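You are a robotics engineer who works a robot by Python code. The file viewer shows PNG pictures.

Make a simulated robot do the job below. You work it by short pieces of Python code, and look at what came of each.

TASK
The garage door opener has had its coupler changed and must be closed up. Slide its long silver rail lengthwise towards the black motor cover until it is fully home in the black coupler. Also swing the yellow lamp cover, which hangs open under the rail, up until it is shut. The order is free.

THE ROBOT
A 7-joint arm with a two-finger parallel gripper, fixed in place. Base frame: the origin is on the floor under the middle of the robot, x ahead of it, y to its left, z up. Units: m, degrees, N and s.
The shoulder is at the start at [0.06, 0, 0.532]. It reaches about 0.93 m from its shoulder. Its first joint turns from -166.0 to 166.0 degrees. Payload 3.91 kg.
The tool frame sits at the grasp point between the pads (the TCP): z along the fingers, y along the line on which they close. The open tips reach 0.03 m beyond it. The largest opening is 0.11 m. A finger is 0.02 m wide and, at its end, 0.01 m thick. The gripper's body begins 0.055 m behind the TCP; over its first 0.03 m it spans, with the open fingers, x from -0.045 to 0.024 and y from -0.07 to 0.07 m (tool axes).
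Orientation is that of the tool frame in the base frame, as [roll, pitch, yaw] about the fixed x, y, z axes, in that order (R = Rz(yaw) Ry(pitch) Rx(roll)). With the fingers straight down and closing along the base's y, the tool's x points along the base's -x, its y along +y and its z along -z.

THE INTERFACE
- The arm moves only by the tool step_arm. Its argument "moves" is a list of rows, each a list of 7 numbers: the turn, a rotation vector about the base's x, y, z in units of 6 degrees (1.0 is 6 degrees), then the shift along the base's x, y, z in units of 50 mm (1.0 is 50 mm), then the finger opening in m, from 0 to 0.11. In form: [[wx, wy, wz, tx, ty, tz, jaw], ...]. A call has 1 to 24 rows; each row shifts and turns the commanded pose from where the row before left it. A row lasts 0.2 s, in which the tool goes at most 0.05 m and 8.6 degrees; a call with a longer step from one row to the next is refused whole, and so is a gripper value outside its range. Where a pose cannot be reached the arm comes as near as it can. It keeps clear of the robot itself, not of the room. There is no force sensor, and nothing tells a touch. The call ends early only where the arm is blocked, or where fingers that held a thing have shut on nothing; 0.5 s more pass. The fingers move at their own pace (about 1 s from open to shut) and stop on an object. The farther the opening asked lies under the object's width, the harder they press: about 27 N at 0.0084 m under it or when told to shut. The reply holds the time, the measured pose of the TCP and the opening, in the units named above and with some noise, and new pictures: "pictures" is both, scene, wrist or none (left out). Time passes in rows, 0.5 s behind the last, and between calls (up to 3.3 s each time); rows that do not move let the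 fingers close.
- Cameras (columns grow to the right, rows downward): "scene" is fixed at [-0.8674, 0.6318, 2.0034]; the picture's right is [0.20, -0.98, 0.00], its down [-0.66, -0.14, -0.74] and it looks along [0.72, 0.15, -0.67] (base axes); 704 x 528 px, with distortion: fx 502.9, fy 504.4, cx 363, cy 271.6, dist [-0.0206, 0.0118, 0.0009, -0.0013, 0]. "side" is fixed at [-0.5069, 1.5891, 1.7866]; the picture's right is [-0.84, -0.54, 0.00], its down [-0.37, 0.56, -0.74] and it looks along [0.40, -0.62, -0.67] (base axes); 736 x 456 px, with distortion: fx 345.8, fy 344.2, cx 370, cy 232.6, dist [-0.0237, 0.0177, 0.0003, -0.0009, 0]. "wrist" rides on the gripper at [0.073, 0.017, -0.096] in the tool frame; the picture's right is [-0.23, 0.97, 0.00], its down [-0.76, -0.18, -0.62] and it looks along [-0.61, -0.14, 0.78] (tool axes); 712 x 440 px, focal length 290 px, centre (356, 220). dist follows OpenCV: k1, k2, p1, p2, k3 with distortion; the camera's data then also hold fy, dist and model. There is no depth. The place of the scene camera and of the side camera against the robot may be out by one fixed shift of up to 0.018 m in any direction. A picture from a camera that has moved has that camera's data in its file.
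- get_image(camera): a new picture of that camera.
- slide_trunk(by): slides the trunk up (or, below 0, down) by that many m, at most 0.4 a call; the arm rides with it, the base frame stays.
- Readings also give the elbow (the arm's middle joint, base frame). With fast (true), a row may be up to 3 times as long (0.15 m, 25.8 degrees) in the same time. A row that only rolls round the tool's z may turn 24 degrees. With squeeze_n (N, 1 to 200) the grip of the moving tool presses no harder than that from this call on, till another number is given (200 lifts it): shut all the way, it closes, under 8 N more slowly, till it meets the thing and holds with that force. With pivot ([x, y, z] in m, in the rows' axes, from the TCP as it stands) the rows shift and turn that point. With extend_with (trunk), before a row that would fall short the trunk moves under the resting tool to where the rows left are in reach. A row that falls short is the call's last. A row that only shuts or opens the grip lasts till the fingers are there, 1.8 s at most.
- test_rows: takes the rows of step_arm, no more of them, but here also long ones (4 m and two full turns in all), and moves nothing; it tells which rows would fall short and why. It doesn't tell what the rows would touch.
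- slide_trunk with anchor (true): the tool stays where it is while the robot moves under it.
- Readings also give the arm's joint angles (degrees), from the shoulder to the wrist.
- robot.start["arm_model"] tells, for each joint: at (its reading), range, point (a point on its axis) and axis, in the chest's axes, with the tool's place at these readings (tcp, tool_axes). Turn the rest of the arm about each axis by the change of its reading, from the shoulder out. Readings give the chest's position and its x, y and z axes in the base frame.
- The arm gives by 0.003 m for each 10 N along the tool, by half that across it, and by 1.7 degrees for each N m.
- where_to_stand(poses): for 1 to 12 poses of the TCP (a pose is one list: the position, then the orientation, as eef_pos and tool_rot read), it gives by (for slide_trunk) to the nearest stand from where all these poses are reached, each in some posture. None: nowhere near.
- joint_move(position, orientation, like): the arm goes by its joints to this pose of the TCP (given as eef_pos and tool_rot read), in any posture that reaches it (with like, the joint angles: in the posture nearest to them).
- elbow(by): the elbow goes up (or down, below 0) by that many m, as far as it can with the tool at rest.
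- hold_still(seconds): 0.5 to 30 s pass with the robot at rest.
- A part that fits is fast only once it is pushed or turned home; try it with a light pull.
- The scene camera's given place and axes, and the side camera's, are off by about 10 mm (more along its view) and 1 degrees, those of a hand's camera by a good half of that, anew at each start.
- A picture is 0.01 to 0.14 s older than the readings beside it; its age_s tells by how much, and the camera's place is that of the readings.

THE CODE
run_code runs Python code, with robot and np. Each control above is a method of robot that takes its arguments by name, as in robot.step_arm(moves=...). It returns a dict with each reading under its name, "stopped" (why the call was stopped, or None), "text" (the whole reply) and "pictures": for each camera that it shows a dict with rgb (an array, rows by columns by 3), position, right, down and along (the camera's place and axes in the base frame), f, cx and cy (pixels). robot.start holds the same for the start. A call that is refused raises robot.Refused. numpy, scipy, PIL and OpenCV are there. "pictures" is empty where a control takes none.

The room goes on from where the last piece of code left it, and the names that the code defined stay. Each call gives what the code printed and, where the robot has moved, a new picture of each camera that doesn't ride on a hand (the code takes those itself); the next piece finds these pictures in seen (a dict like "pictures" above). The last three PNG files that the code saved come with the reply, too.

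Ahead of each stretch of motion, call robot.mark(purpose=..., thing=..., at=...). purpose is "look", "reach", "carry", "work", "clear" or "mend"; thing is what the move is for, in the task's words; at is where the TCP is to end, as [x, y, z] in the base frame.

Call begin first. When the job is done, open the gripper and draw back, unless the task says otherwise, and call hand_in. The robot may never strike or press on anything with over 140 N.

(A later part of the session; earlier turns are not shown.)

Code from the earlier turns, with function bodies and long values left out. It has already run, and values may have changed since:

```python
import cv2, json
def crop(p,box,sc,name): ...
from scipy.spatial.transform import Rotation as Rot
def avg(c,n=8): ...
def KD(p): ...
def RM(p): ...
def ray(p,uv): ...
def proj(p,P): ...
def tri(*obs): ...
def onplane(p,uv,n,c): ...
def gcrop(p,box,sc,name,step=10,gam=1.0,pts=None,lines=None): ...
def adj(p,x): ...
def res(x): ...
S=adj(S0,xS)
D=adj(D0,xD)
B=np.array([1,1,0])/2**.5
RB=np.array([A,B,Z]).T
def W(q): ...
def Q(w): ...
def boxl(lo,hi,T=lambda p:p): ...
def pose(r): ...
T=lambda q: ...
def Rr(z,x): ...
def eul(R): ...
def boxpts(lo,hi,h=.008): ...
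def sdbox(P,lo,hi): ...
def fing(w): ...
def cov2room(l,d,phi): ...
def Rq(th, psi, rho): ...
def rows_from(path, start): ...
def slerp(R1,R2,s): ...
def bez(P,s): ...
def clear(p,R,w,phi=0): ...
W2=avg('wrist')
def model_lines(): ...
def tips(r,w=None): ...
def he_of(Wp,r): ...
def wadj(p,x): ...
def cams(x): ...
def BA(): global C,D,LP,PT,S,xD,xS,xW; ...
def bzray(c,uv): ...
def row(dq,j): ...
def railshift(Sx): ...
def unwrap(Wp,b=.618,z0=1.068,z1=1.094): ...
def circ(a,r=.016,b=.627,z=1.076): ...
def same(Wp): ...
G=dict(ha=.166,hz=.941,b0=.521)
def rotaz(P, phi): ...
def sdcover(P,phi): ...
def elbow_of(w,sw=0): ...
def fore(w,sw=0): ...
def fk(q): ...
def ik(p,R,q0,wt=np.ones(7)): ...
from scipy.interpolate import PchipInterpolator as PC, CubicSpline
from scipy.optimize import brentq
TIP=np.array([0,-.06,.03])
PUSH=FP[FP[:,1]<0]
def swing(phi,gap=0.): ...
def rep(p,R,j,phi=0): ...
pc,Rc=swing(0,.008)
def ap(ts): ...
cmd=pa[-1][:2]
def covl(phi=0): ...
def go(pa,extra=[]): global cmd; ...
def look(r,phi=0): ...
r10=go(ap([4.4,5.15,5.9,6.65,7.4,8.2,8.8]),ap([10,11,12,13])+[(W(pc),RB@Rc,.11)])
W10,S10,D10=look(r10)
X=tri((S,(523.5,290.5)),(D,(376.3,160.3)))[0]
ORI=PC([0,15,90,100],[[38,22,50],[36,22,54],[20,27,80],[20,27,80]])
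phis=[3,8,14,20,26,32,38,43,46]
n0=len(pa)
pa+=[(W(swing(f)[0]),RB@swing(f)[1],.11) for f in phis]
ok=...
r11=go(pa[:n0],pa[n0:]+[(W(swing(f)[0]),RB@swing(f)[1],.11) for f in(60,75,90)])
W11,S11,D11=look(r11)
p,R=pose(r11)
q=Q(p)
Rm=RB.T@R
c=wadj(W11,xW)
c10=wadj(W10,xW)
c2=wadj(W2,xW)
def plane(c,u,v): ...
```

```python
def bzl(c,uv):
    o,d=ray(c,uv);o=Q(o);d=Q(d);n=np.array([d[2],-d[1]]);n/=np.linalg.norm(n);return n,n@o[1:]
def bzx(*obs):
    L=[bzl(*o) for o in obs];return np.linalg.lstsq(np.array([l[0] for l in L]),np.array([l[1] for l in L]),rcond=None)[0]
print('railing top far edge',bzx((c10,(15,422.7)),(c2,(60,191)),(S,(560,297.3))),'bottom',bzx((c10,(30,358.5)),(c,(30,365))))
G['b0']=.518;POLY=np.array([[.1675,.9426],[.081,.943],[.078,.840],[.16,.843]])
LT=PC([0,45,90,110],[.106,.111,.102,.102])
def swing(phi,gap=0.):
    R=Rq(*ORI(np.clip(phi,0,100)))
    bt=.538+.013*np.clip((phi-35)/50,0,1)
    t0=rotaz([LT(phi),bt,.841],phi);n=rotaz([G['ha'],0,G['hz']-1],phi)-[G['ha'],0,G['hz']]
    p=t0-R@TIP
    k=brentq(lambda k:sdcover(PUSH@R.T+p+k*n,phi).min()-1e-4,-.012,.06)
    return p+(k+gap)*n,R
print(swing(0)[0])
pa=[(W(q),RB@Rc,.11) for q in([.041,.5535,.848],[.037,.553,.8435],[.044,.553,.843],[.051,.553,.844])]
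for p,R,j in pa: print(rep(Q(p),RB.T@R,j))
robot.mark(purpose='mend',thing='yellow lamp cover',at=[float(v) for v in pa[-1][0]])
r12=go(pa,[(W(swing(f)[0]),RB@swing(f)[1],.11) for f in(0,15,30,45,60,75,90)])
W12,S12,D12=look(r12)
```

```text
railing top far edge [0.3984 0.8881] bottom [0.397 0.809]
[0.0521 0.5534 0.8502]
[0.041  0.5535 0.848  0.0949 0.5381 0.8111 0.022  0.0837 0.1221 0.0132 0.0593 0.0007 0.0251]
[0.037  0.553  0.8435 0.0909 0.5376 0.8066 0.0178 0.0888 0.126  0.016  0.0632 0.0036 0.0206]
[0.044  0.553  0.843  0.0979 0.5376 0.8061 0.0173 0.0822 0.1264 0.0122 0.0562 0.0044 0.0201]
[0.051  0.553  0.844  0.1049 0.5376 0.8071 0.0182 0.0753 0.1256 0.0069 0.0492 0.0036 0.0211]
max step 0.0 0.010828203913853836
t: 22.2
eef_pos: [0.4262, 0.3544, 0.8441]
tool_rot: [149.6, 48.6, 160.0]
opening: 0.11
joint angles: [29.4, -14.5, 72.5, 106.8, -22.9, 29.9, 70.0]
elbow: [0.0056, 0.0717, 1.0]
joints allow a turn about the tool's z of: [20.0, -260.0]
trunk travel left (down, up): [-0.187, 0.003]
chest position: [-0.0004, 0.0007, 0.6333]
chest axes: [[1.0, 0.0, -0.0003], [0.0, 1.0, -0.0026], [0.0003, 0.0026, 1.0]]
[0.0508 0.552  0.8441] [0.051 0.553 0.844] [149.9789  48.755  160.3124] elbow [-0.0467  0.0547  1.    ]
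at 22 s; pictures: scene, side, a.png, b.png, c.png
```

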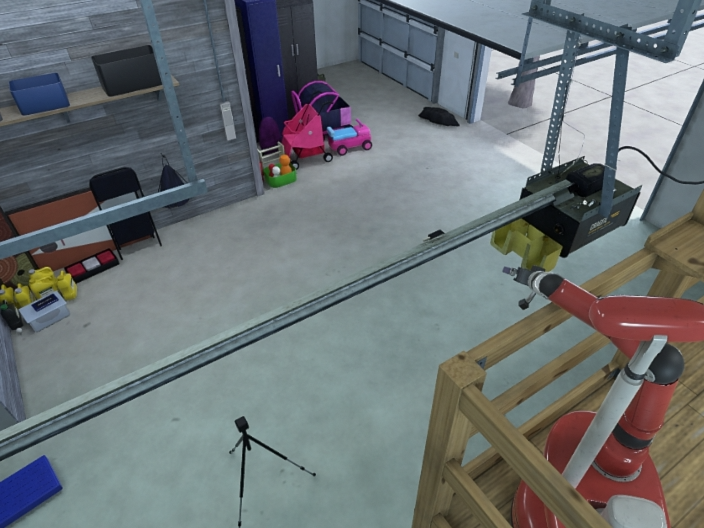

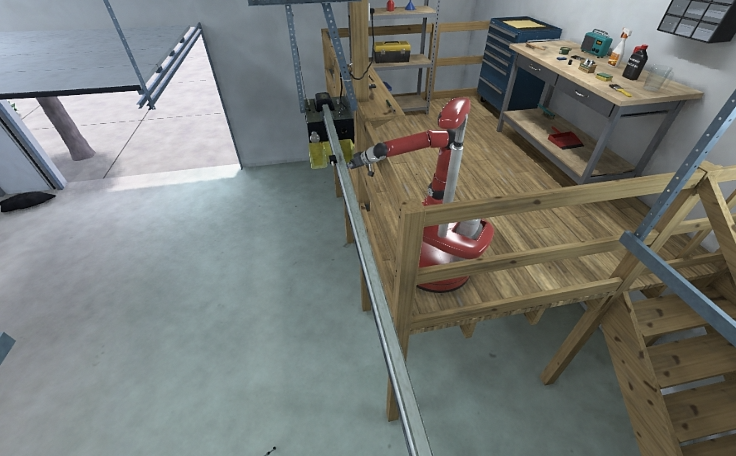

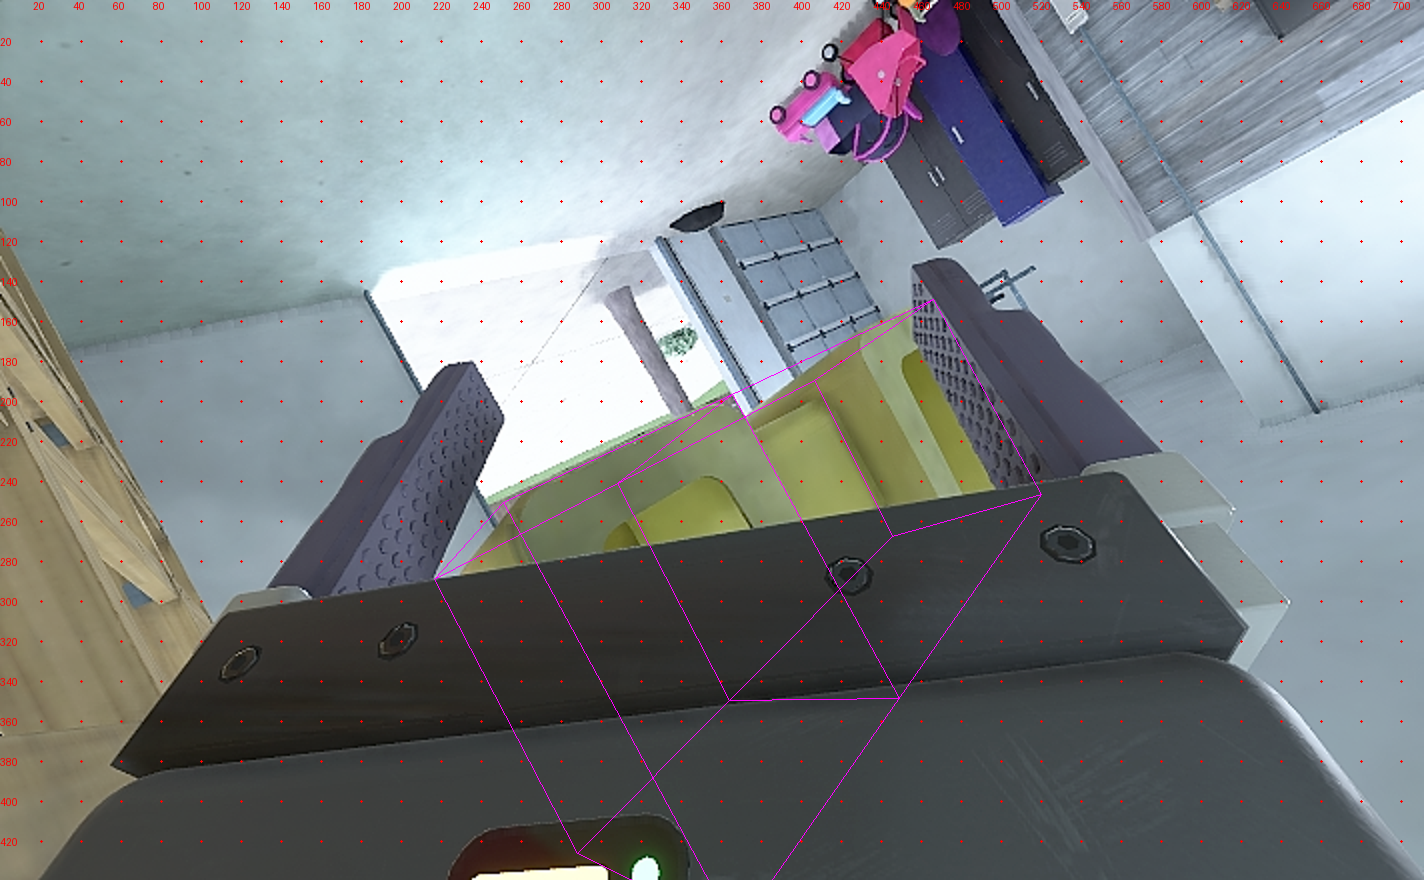

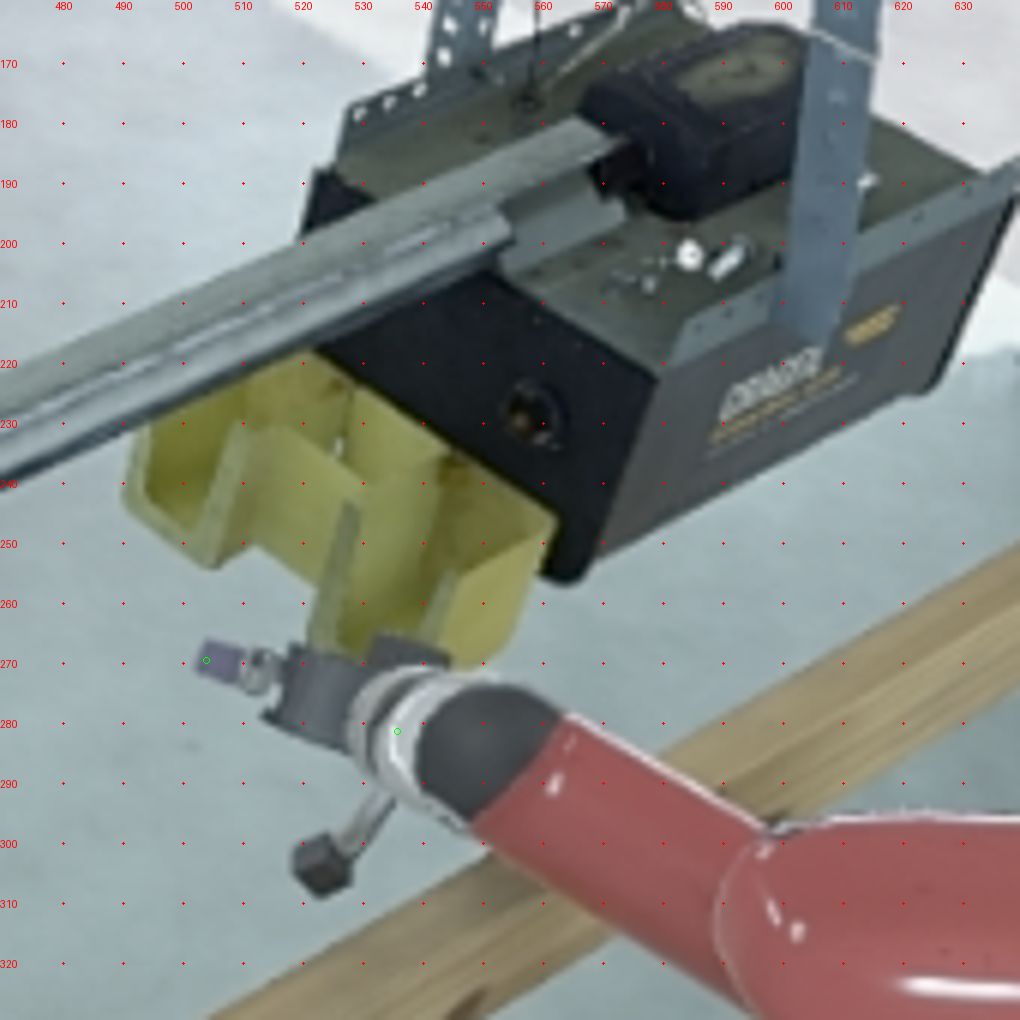

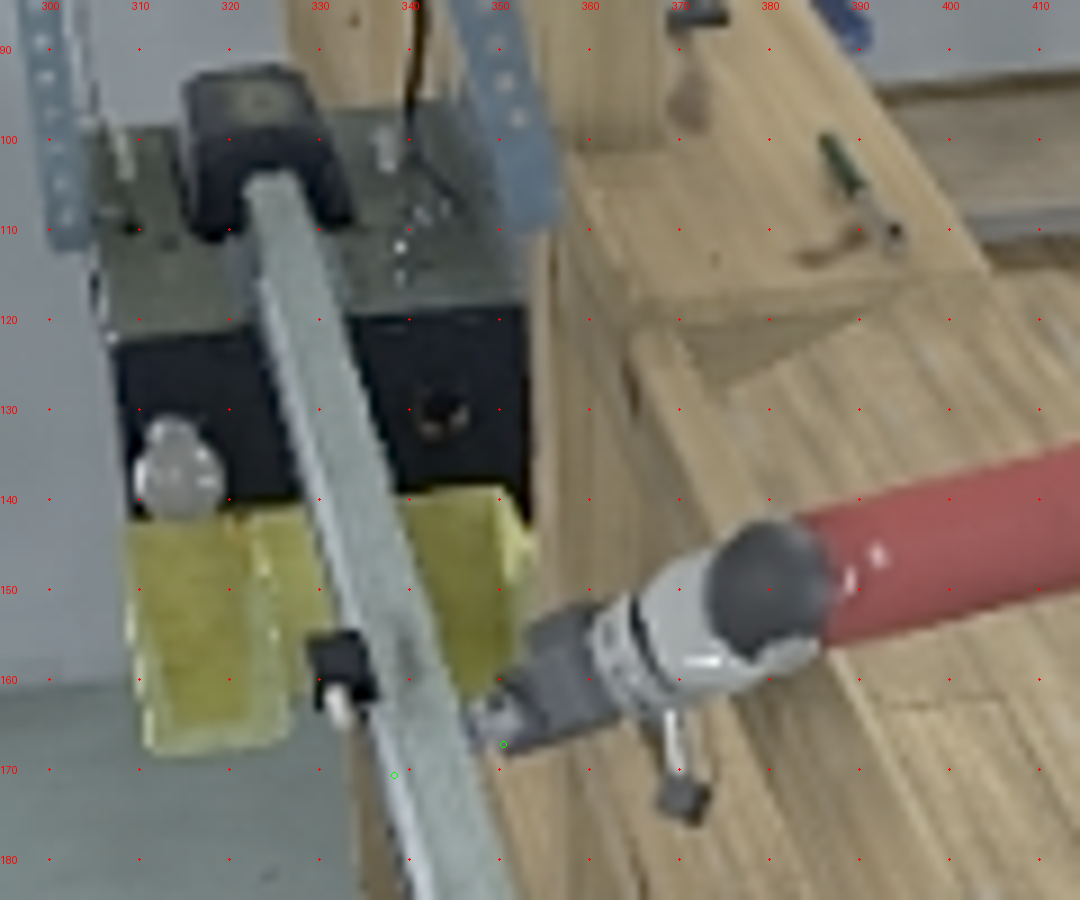

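```python
def sw(phis): return [(W(swing(f)[0]),RB@swing(f)[1],.11) for f in phis]
phis=[0,3,7,12,17,22,27,32,37,42,45]
pa=sw(phis)
for f,(p,R,j) in zip(phis,pa): print(f,rep(Q(p),RB.T@R,j,f))
robot.mark(purpose='work',thing='yellow lamp cover',at=[float(v) for v in W(swing(92)[0])])
r13=go(pa,sw([60,75,90]))
W13,S13,D13=look(r13,45)
```

```text
0 [0.0521 0.5534 0.8502 0.106  0.538  0.8133 0.0236 0.0724 0.1205 0.0059 0.0482 0.0001 0.0273]
3 [0.0459 0.5529 0.8536 0.1002 0.538  0.8172 0.0247 0.0778 0.1188 0.01   0.0506 0.0001 0.0297]
7 [0.0378 0.5523 0.8587 0.0927 0.538  0.823  0.0266 0.0851 0.1161 0.0135 0.0534 0.0001 0.0334]
12 [0.0282 0.5515 0.8658 0.0839 0.538  0.831  0.0299 0.0943 0.1122 0.0185 0.0563 0.0001 0.0387]
17 [0.0193 0.5506 0.8738 0.0759 0.538  0.84   0.034  0.1033 0.1077 0.0229 0.0591 0.0001 0.0446]
22 [0.0112 0.5496 0.8824 0.0687 0.538  0.8499 0.0336 0.1068 0.1028 0.0275 0.0621 0.0001 0.0505]
27 [0.004  0.5485 0.8915 0.0626 0.538  0.8606 0.0322 0.1082 0.0976 0.0319 0.0652 0.0001 0.0559]
32 [-0.0024  0.5474  0.9006  0.0573  0.538   0.8715  0.0299  0.1093  0.0924  0.036   0.0684  0.0001  0.0607]
37 [-0.0085  0.5469  0.9088  0.0523  0.5385  0.8816  0.0282  0.1118  0.0882  0.0399  0.0724  0.0001  0.0644]
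42 [-0.0136  0.5473  0.9174  0.0482  0.5398  0.8924  0.0277  0.1144  0.0835  0.043   0.0765  0.0001  0.0683]
45 [-0.0161  0.5475  0.9227  0.0463  0.5406  0.8991  0.0277  0.116   0.0808  0.0438  0.0789  0.0001  0.0706]
max step 2.221246199118798 0.011975751586722825
t: 24.7
eef_pos: [0.3744, 0.3972, 0.9238]
tool_rot: [157.5, 61.3, 173.2]
opening: 0.11
joint angles: [20.2, -16.9, 70.9, 98.2, -32.2, 37.8, 68.1]
elbow: [-0.0195, 0.0662, 0.994]
joints allow a turn about the tool's z of: [0.0, -250.0]
trunk travel left (down, up): [-0.187, 0.003]
chest position: [-0.0008, 0.0008, 0.6331]
chest axes: [[1.0, 0.0, 0.0003], [0.0, 1.0, -0.0027], [-0.0003, 0.0027, 1.0]]
[-0.0161  0.5456  0.9238] [-0.0161  0.5475  0.9227] [158.2427  61.7732 173.9837] elbow [-0.0606  0.033   0.994 ]
at 25 s; pictures: scene, side, a.png, b.png, c.png
```

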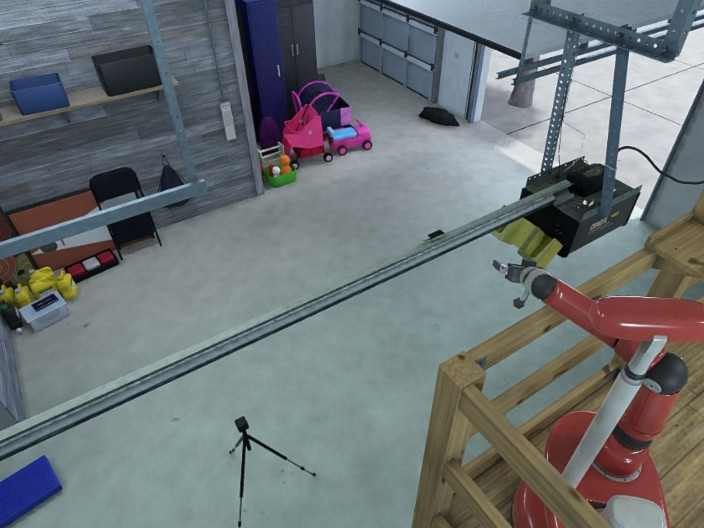

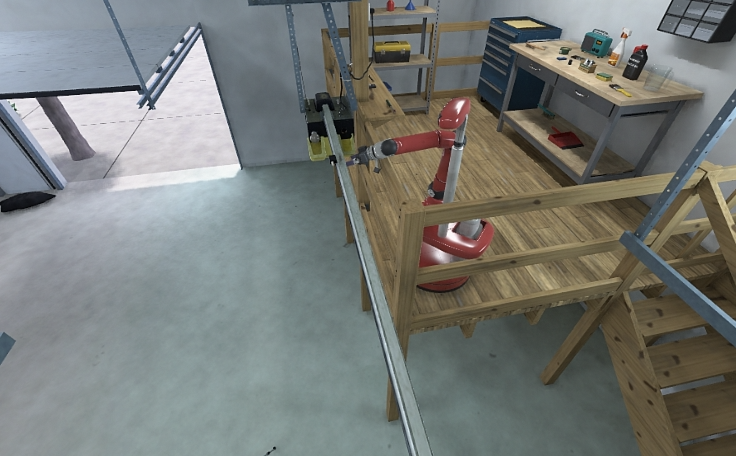

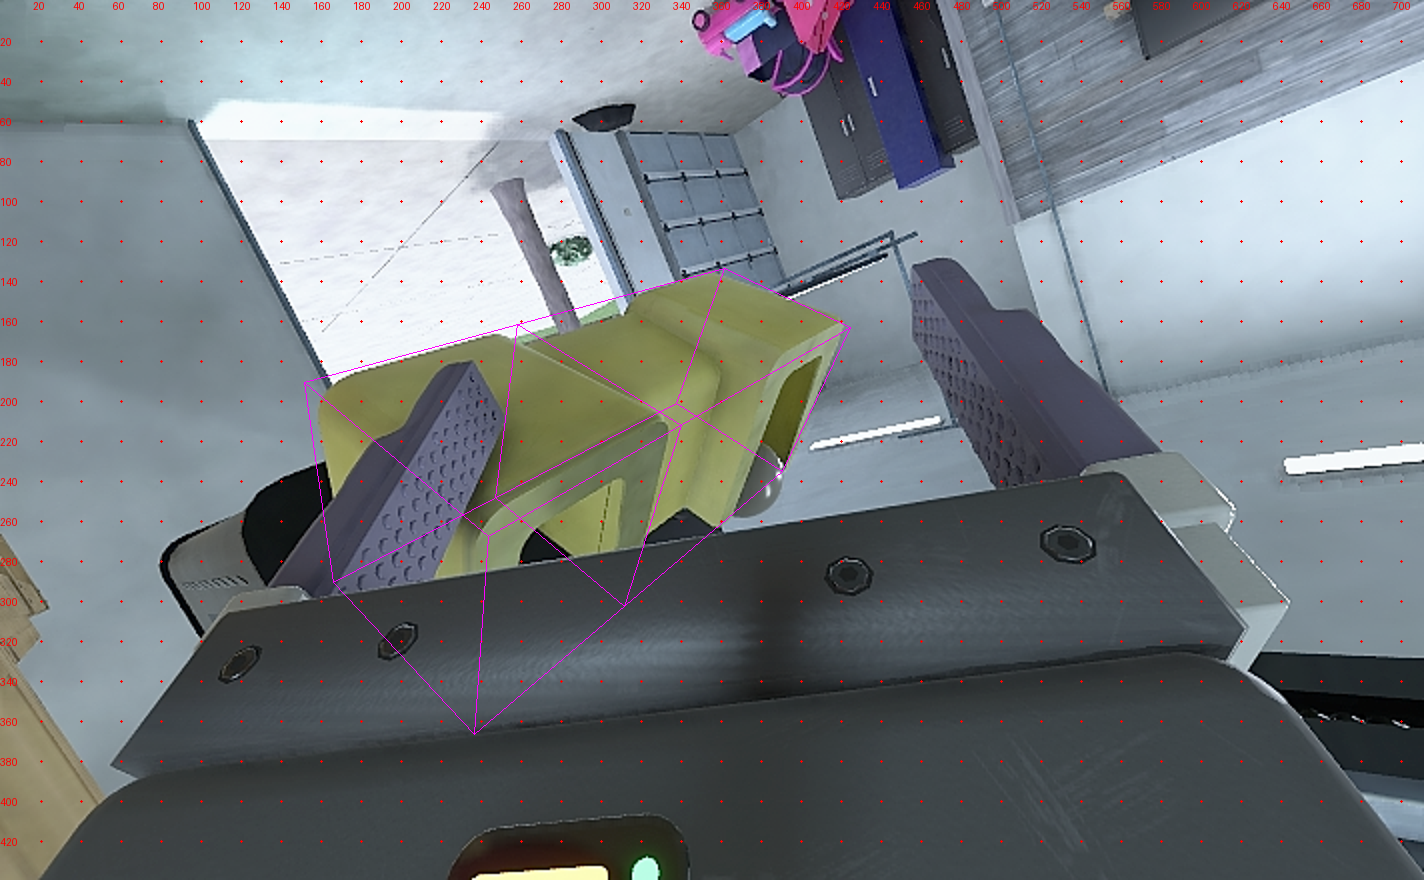

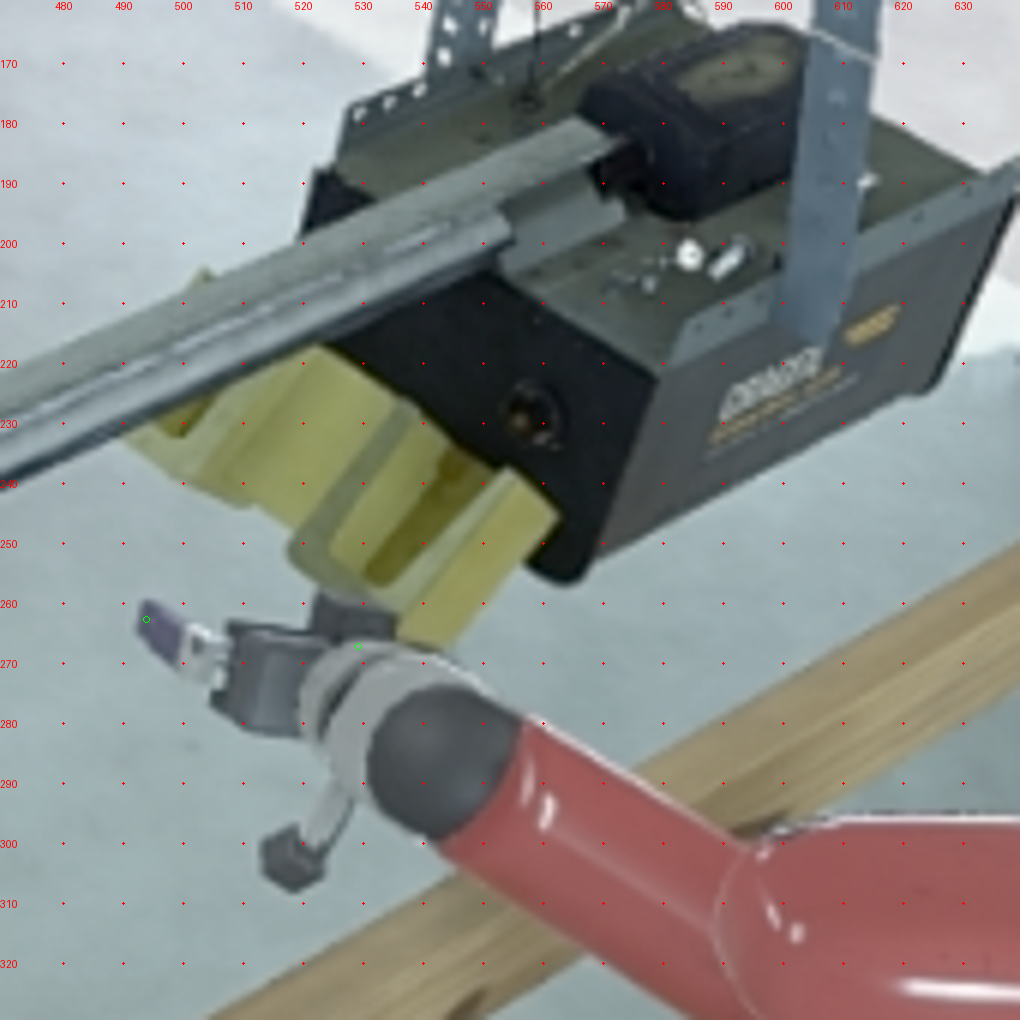

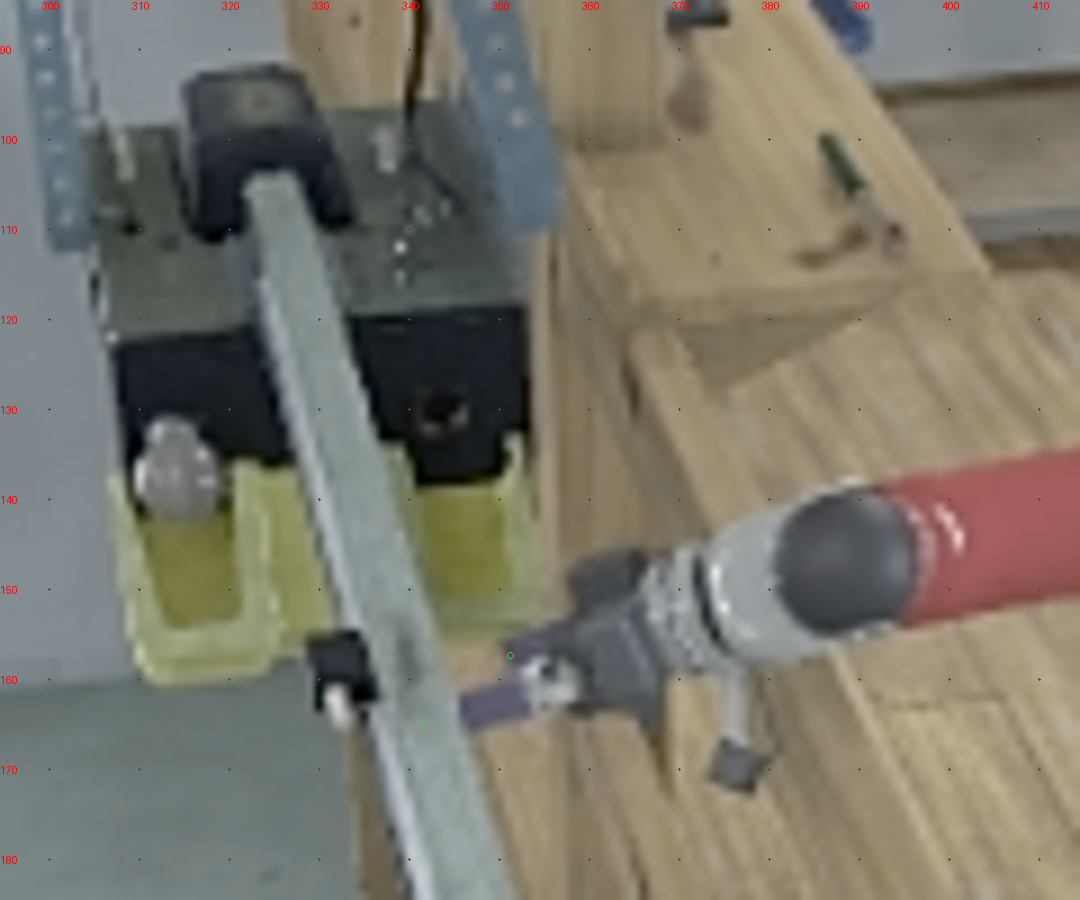

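```python
phis=[48,53,59,65,71,76,81,85,88,90.5,92.5]
pa=sw(phis)
for f,(p,R,j) in zip(phis,pa): print(f,rep(Q(p),RB.T@R,j,min(f,90)))
robot.mark(purpose='work',thing='yellow lamp cover',at=[float(v) for v in pa[-1][0]])
r14=go(pa)
W14,S14,D14=look(r14,90)
gcrop(S14,(495,180,590,265),12,'b.png',gam=.7)
```

```text
48 [-0.0182  0.5478  0.9283  0.0447  0.5414  0.9059  0.028   0.1176  0.078   0.0441  0.0813  0.0001  0.0731]
53 [-0.021   0.5484  0.938   0.0427  0.5427  0.9179  0.0293  0.1199  0.0733  0.0446  0.0852  0.0001  0.0777]
59 [-0.0228  0.5492  0.9504  0.0417  0.5442  0.9329  0.0325  0.1212  0.0677  0.0457  0.0896  0.0001  0.084 ]
65 [-0.0238  0.5502  0.9629  0.0414  0.5458  0.9477  0.0372  0.1219  0.0629  0.0477  0.0944  0.0001  0.0904]
71 [-0.0228  0.5514  0.9757  0.0429  0.5474  0.9626  0.0435  0.1207  0.0589  0.0499  0.0984  0.0001  0.0975]
76 [-0.0204  0.5525  0.9864  0.0456  0.5487  0.9748  0.05    0.1182  0.0566  0.0516  0.101   0.0001  0.1037]
81 [-0.0166  0.5537  0.997   0.0495  0.55    0.9864  0.0572  0.1144  0.0476  0.053   0.1031  0.0001  0.1102]
85 [-0.0127  0.5547  1.0051  0.0535  0.551   0.9951  0.0633  0.1105  0.0401  0.0537  0.1044  0.0001  0.1152]
88 [-0.0093  0.5547  1.011   0.057   0.551   1.0012  0.0677  0.1071  0.0347  0.0545  0.105   0.0001  0.1193]
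90.5 [-0.0061  0.5547  1.0157  0.0601  0.551   1.0059  0.0714  0.1039  0.0303  0.0547  0.1046 -0.0006  0.1227]
92.5 [-0.0035  0.5547  1.0193  0.0628  0.551   1.0096  0.0744  0.1013  0.0269  0.0536  0.1018 -0.0034  0.1253]
max step 2.475066827240842 0.012909754703875162
t: 27.4
eef_pos: [0.3862, 0.3965, 1.0206]
tool_rot: [176.0, 71.9, -167.5]
opening: 0.1095
joint angles: [22.8, -13.8, 73.5, 85.5, -39.7, 43.8, 57.7]
elbow: [0.0024, 0.0609, 0.9982]
joints allow a turn about the tool's z of: [20.0, -240.0]
trunk travel left (down, up): [-0.187, 0.003]
chest position: [-0.0008, 0.0011, 0.633]
chest axes: [[1.0, 0.0002, 0.0003], [-0.0002, 1.0, -0.0031], [-0.0003, 0.0031, 1.0]]
[-0.0073  0.5535  1.0206] [-0.0035  0.5547  1.0193] [ 178.0715   72.247  -165.4925] elbow [-0.0414  0.0448  0.9982]
at 27 s; pictures: scene, side, a.png, c.png, b.png
```

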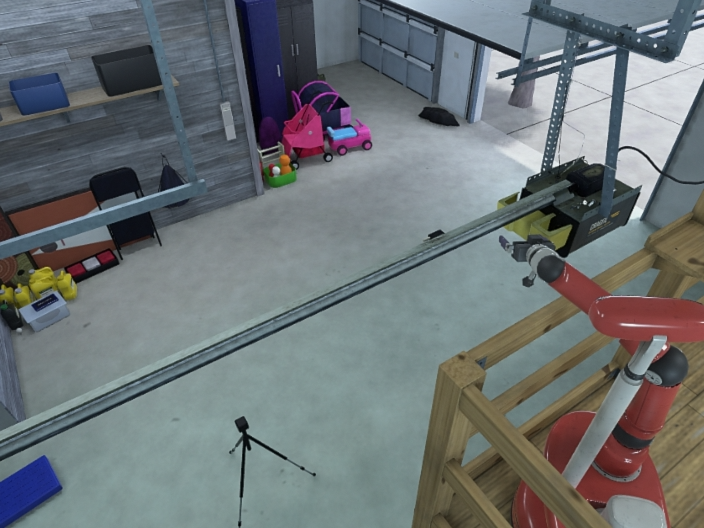

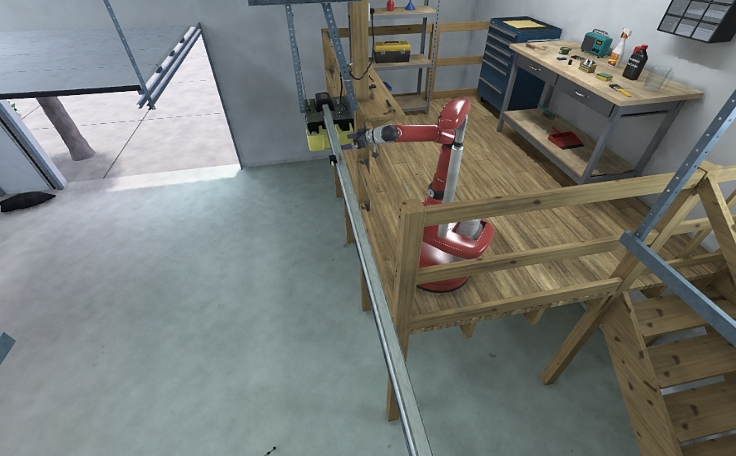

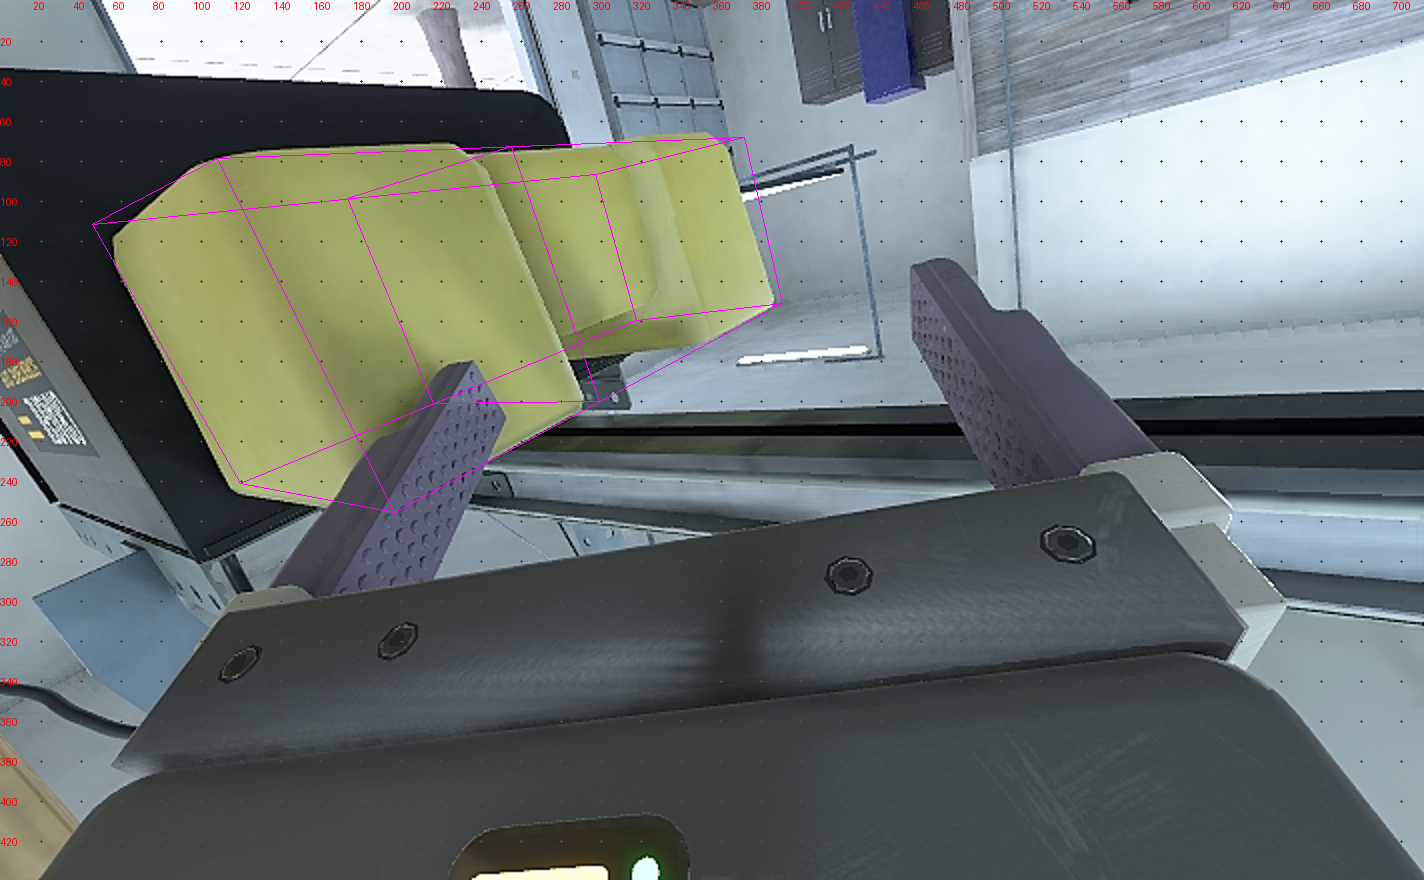

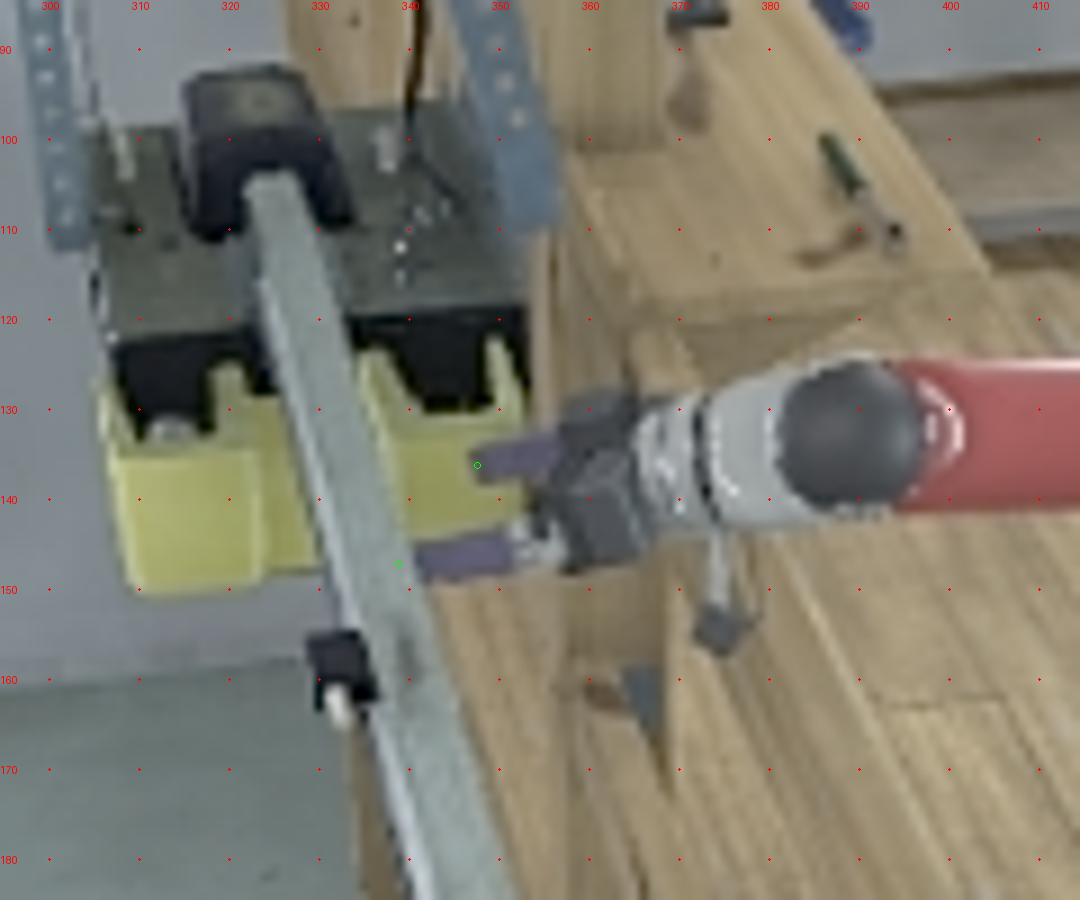

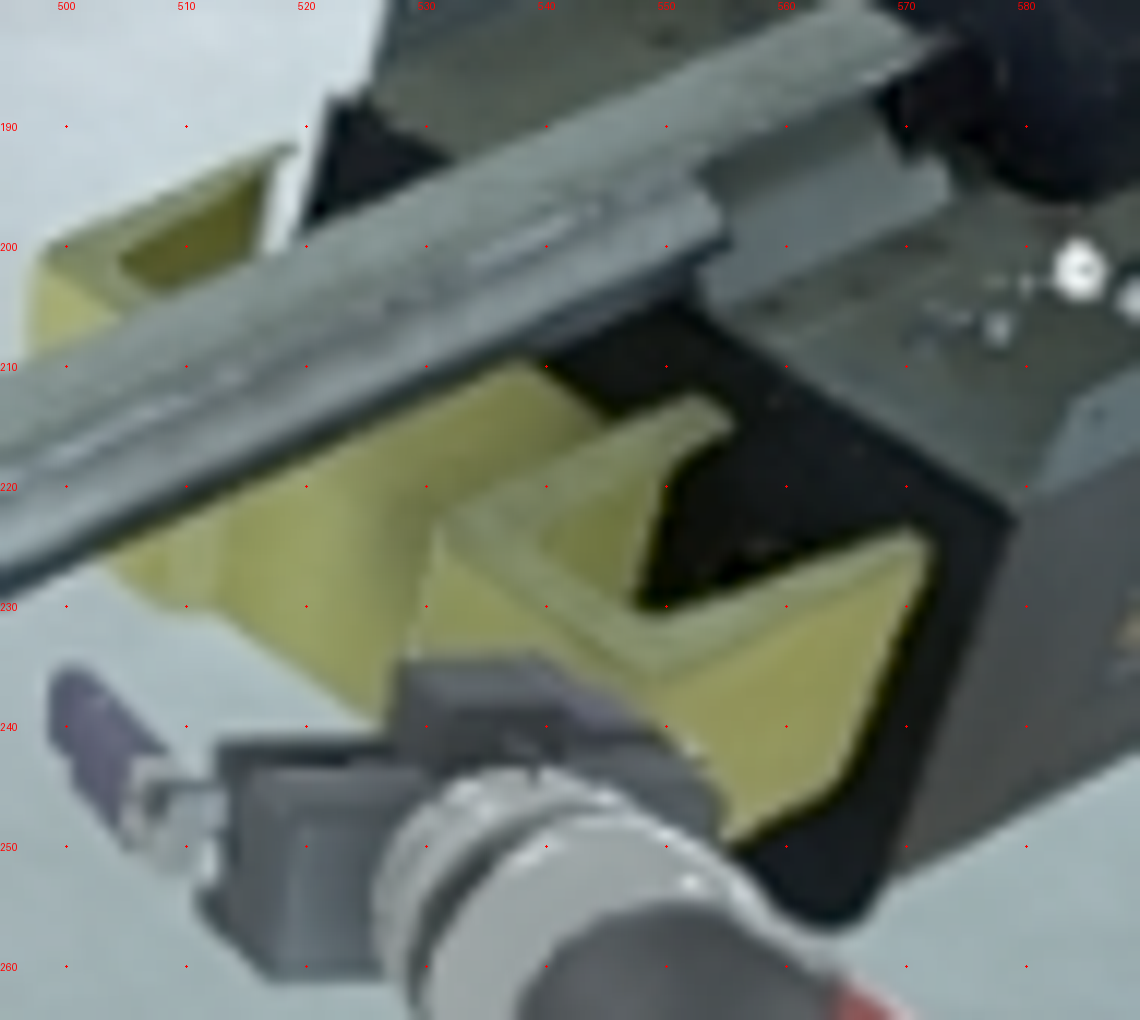

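```python
def covshift(Sa,Sb):
    g=lambda p:cv2.resize(p['rgb'][190:214,488:514].astype(np.float32),None,fx=20,fy=20,interpolation=cv2.INTER_CUBIC)
    t=g(Sa)[80:340,100:360];m=cv2.matchTemplate(g(Sb),t,cv2.TM_CCOEFF_NORMED);_,v,_,l=cv2.minMaxLoc(m)
    return (np.array(l)-[100,80])/20,v
print('px per degree',proj(S,W(rotaz([.08,.74,.845],91)))-proj(S,W(rotaz([.08,.74,.845],90))))
pa=[(cmd[0]+W([d,0,0]),cmd[1],.11) for d in(.003,.006)]
robot.mark(purpose='work',thing='yellow lamp cover',at=[float(v) for v in pa[-1][0]])
r15=go(pa)
W15,S15,D15=look(r15,90)
print(covshift(S14,S15),railshift(S15))
gcrop(S15,(495,180,590,265),12,'b.png',gam=.7)
```

```text
px per degree [[ 0.4219 -0.5645]]
max step 0.0 0.0030000000000000287
t: 28.1
eef_pos: [0.3885, 0.3936, 1.0204]
tool_rot: [176.3, 71.8, -166.9]
opening: 0.1085
joint angles: [21.6, -13.6, 72.1, 85.7, -39.2, 43.4, 56.9]
elbow: [0.0029, 0.0614, 1.0012]
joints allow a turn about the tool's z of: [30.0, -240.0]
trunk travel left (down, up): [-0.187, 0.003]
chest position: [-0.0001, 0.0017, 0.6314]
chest axes: [[1.0, 0.0006, 0.0009], [-0.0006, 1.0, -0.004], [-0.0009, 0.004, 1.0]]
[-0.0036  0.553   1.0204] [0.0025 0.5547 1.0193] [ 178.0715   72.247  -165.4925] elbow [-0.0414  0.0455  1.0012]
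(array([0., 0.]), 0.9999116063117981) (0.0302, array([ 8.3, -3.7]), 0.9877031445503235)
at 28 s; pictures: scene, side, a.png, c.png, b.png
```

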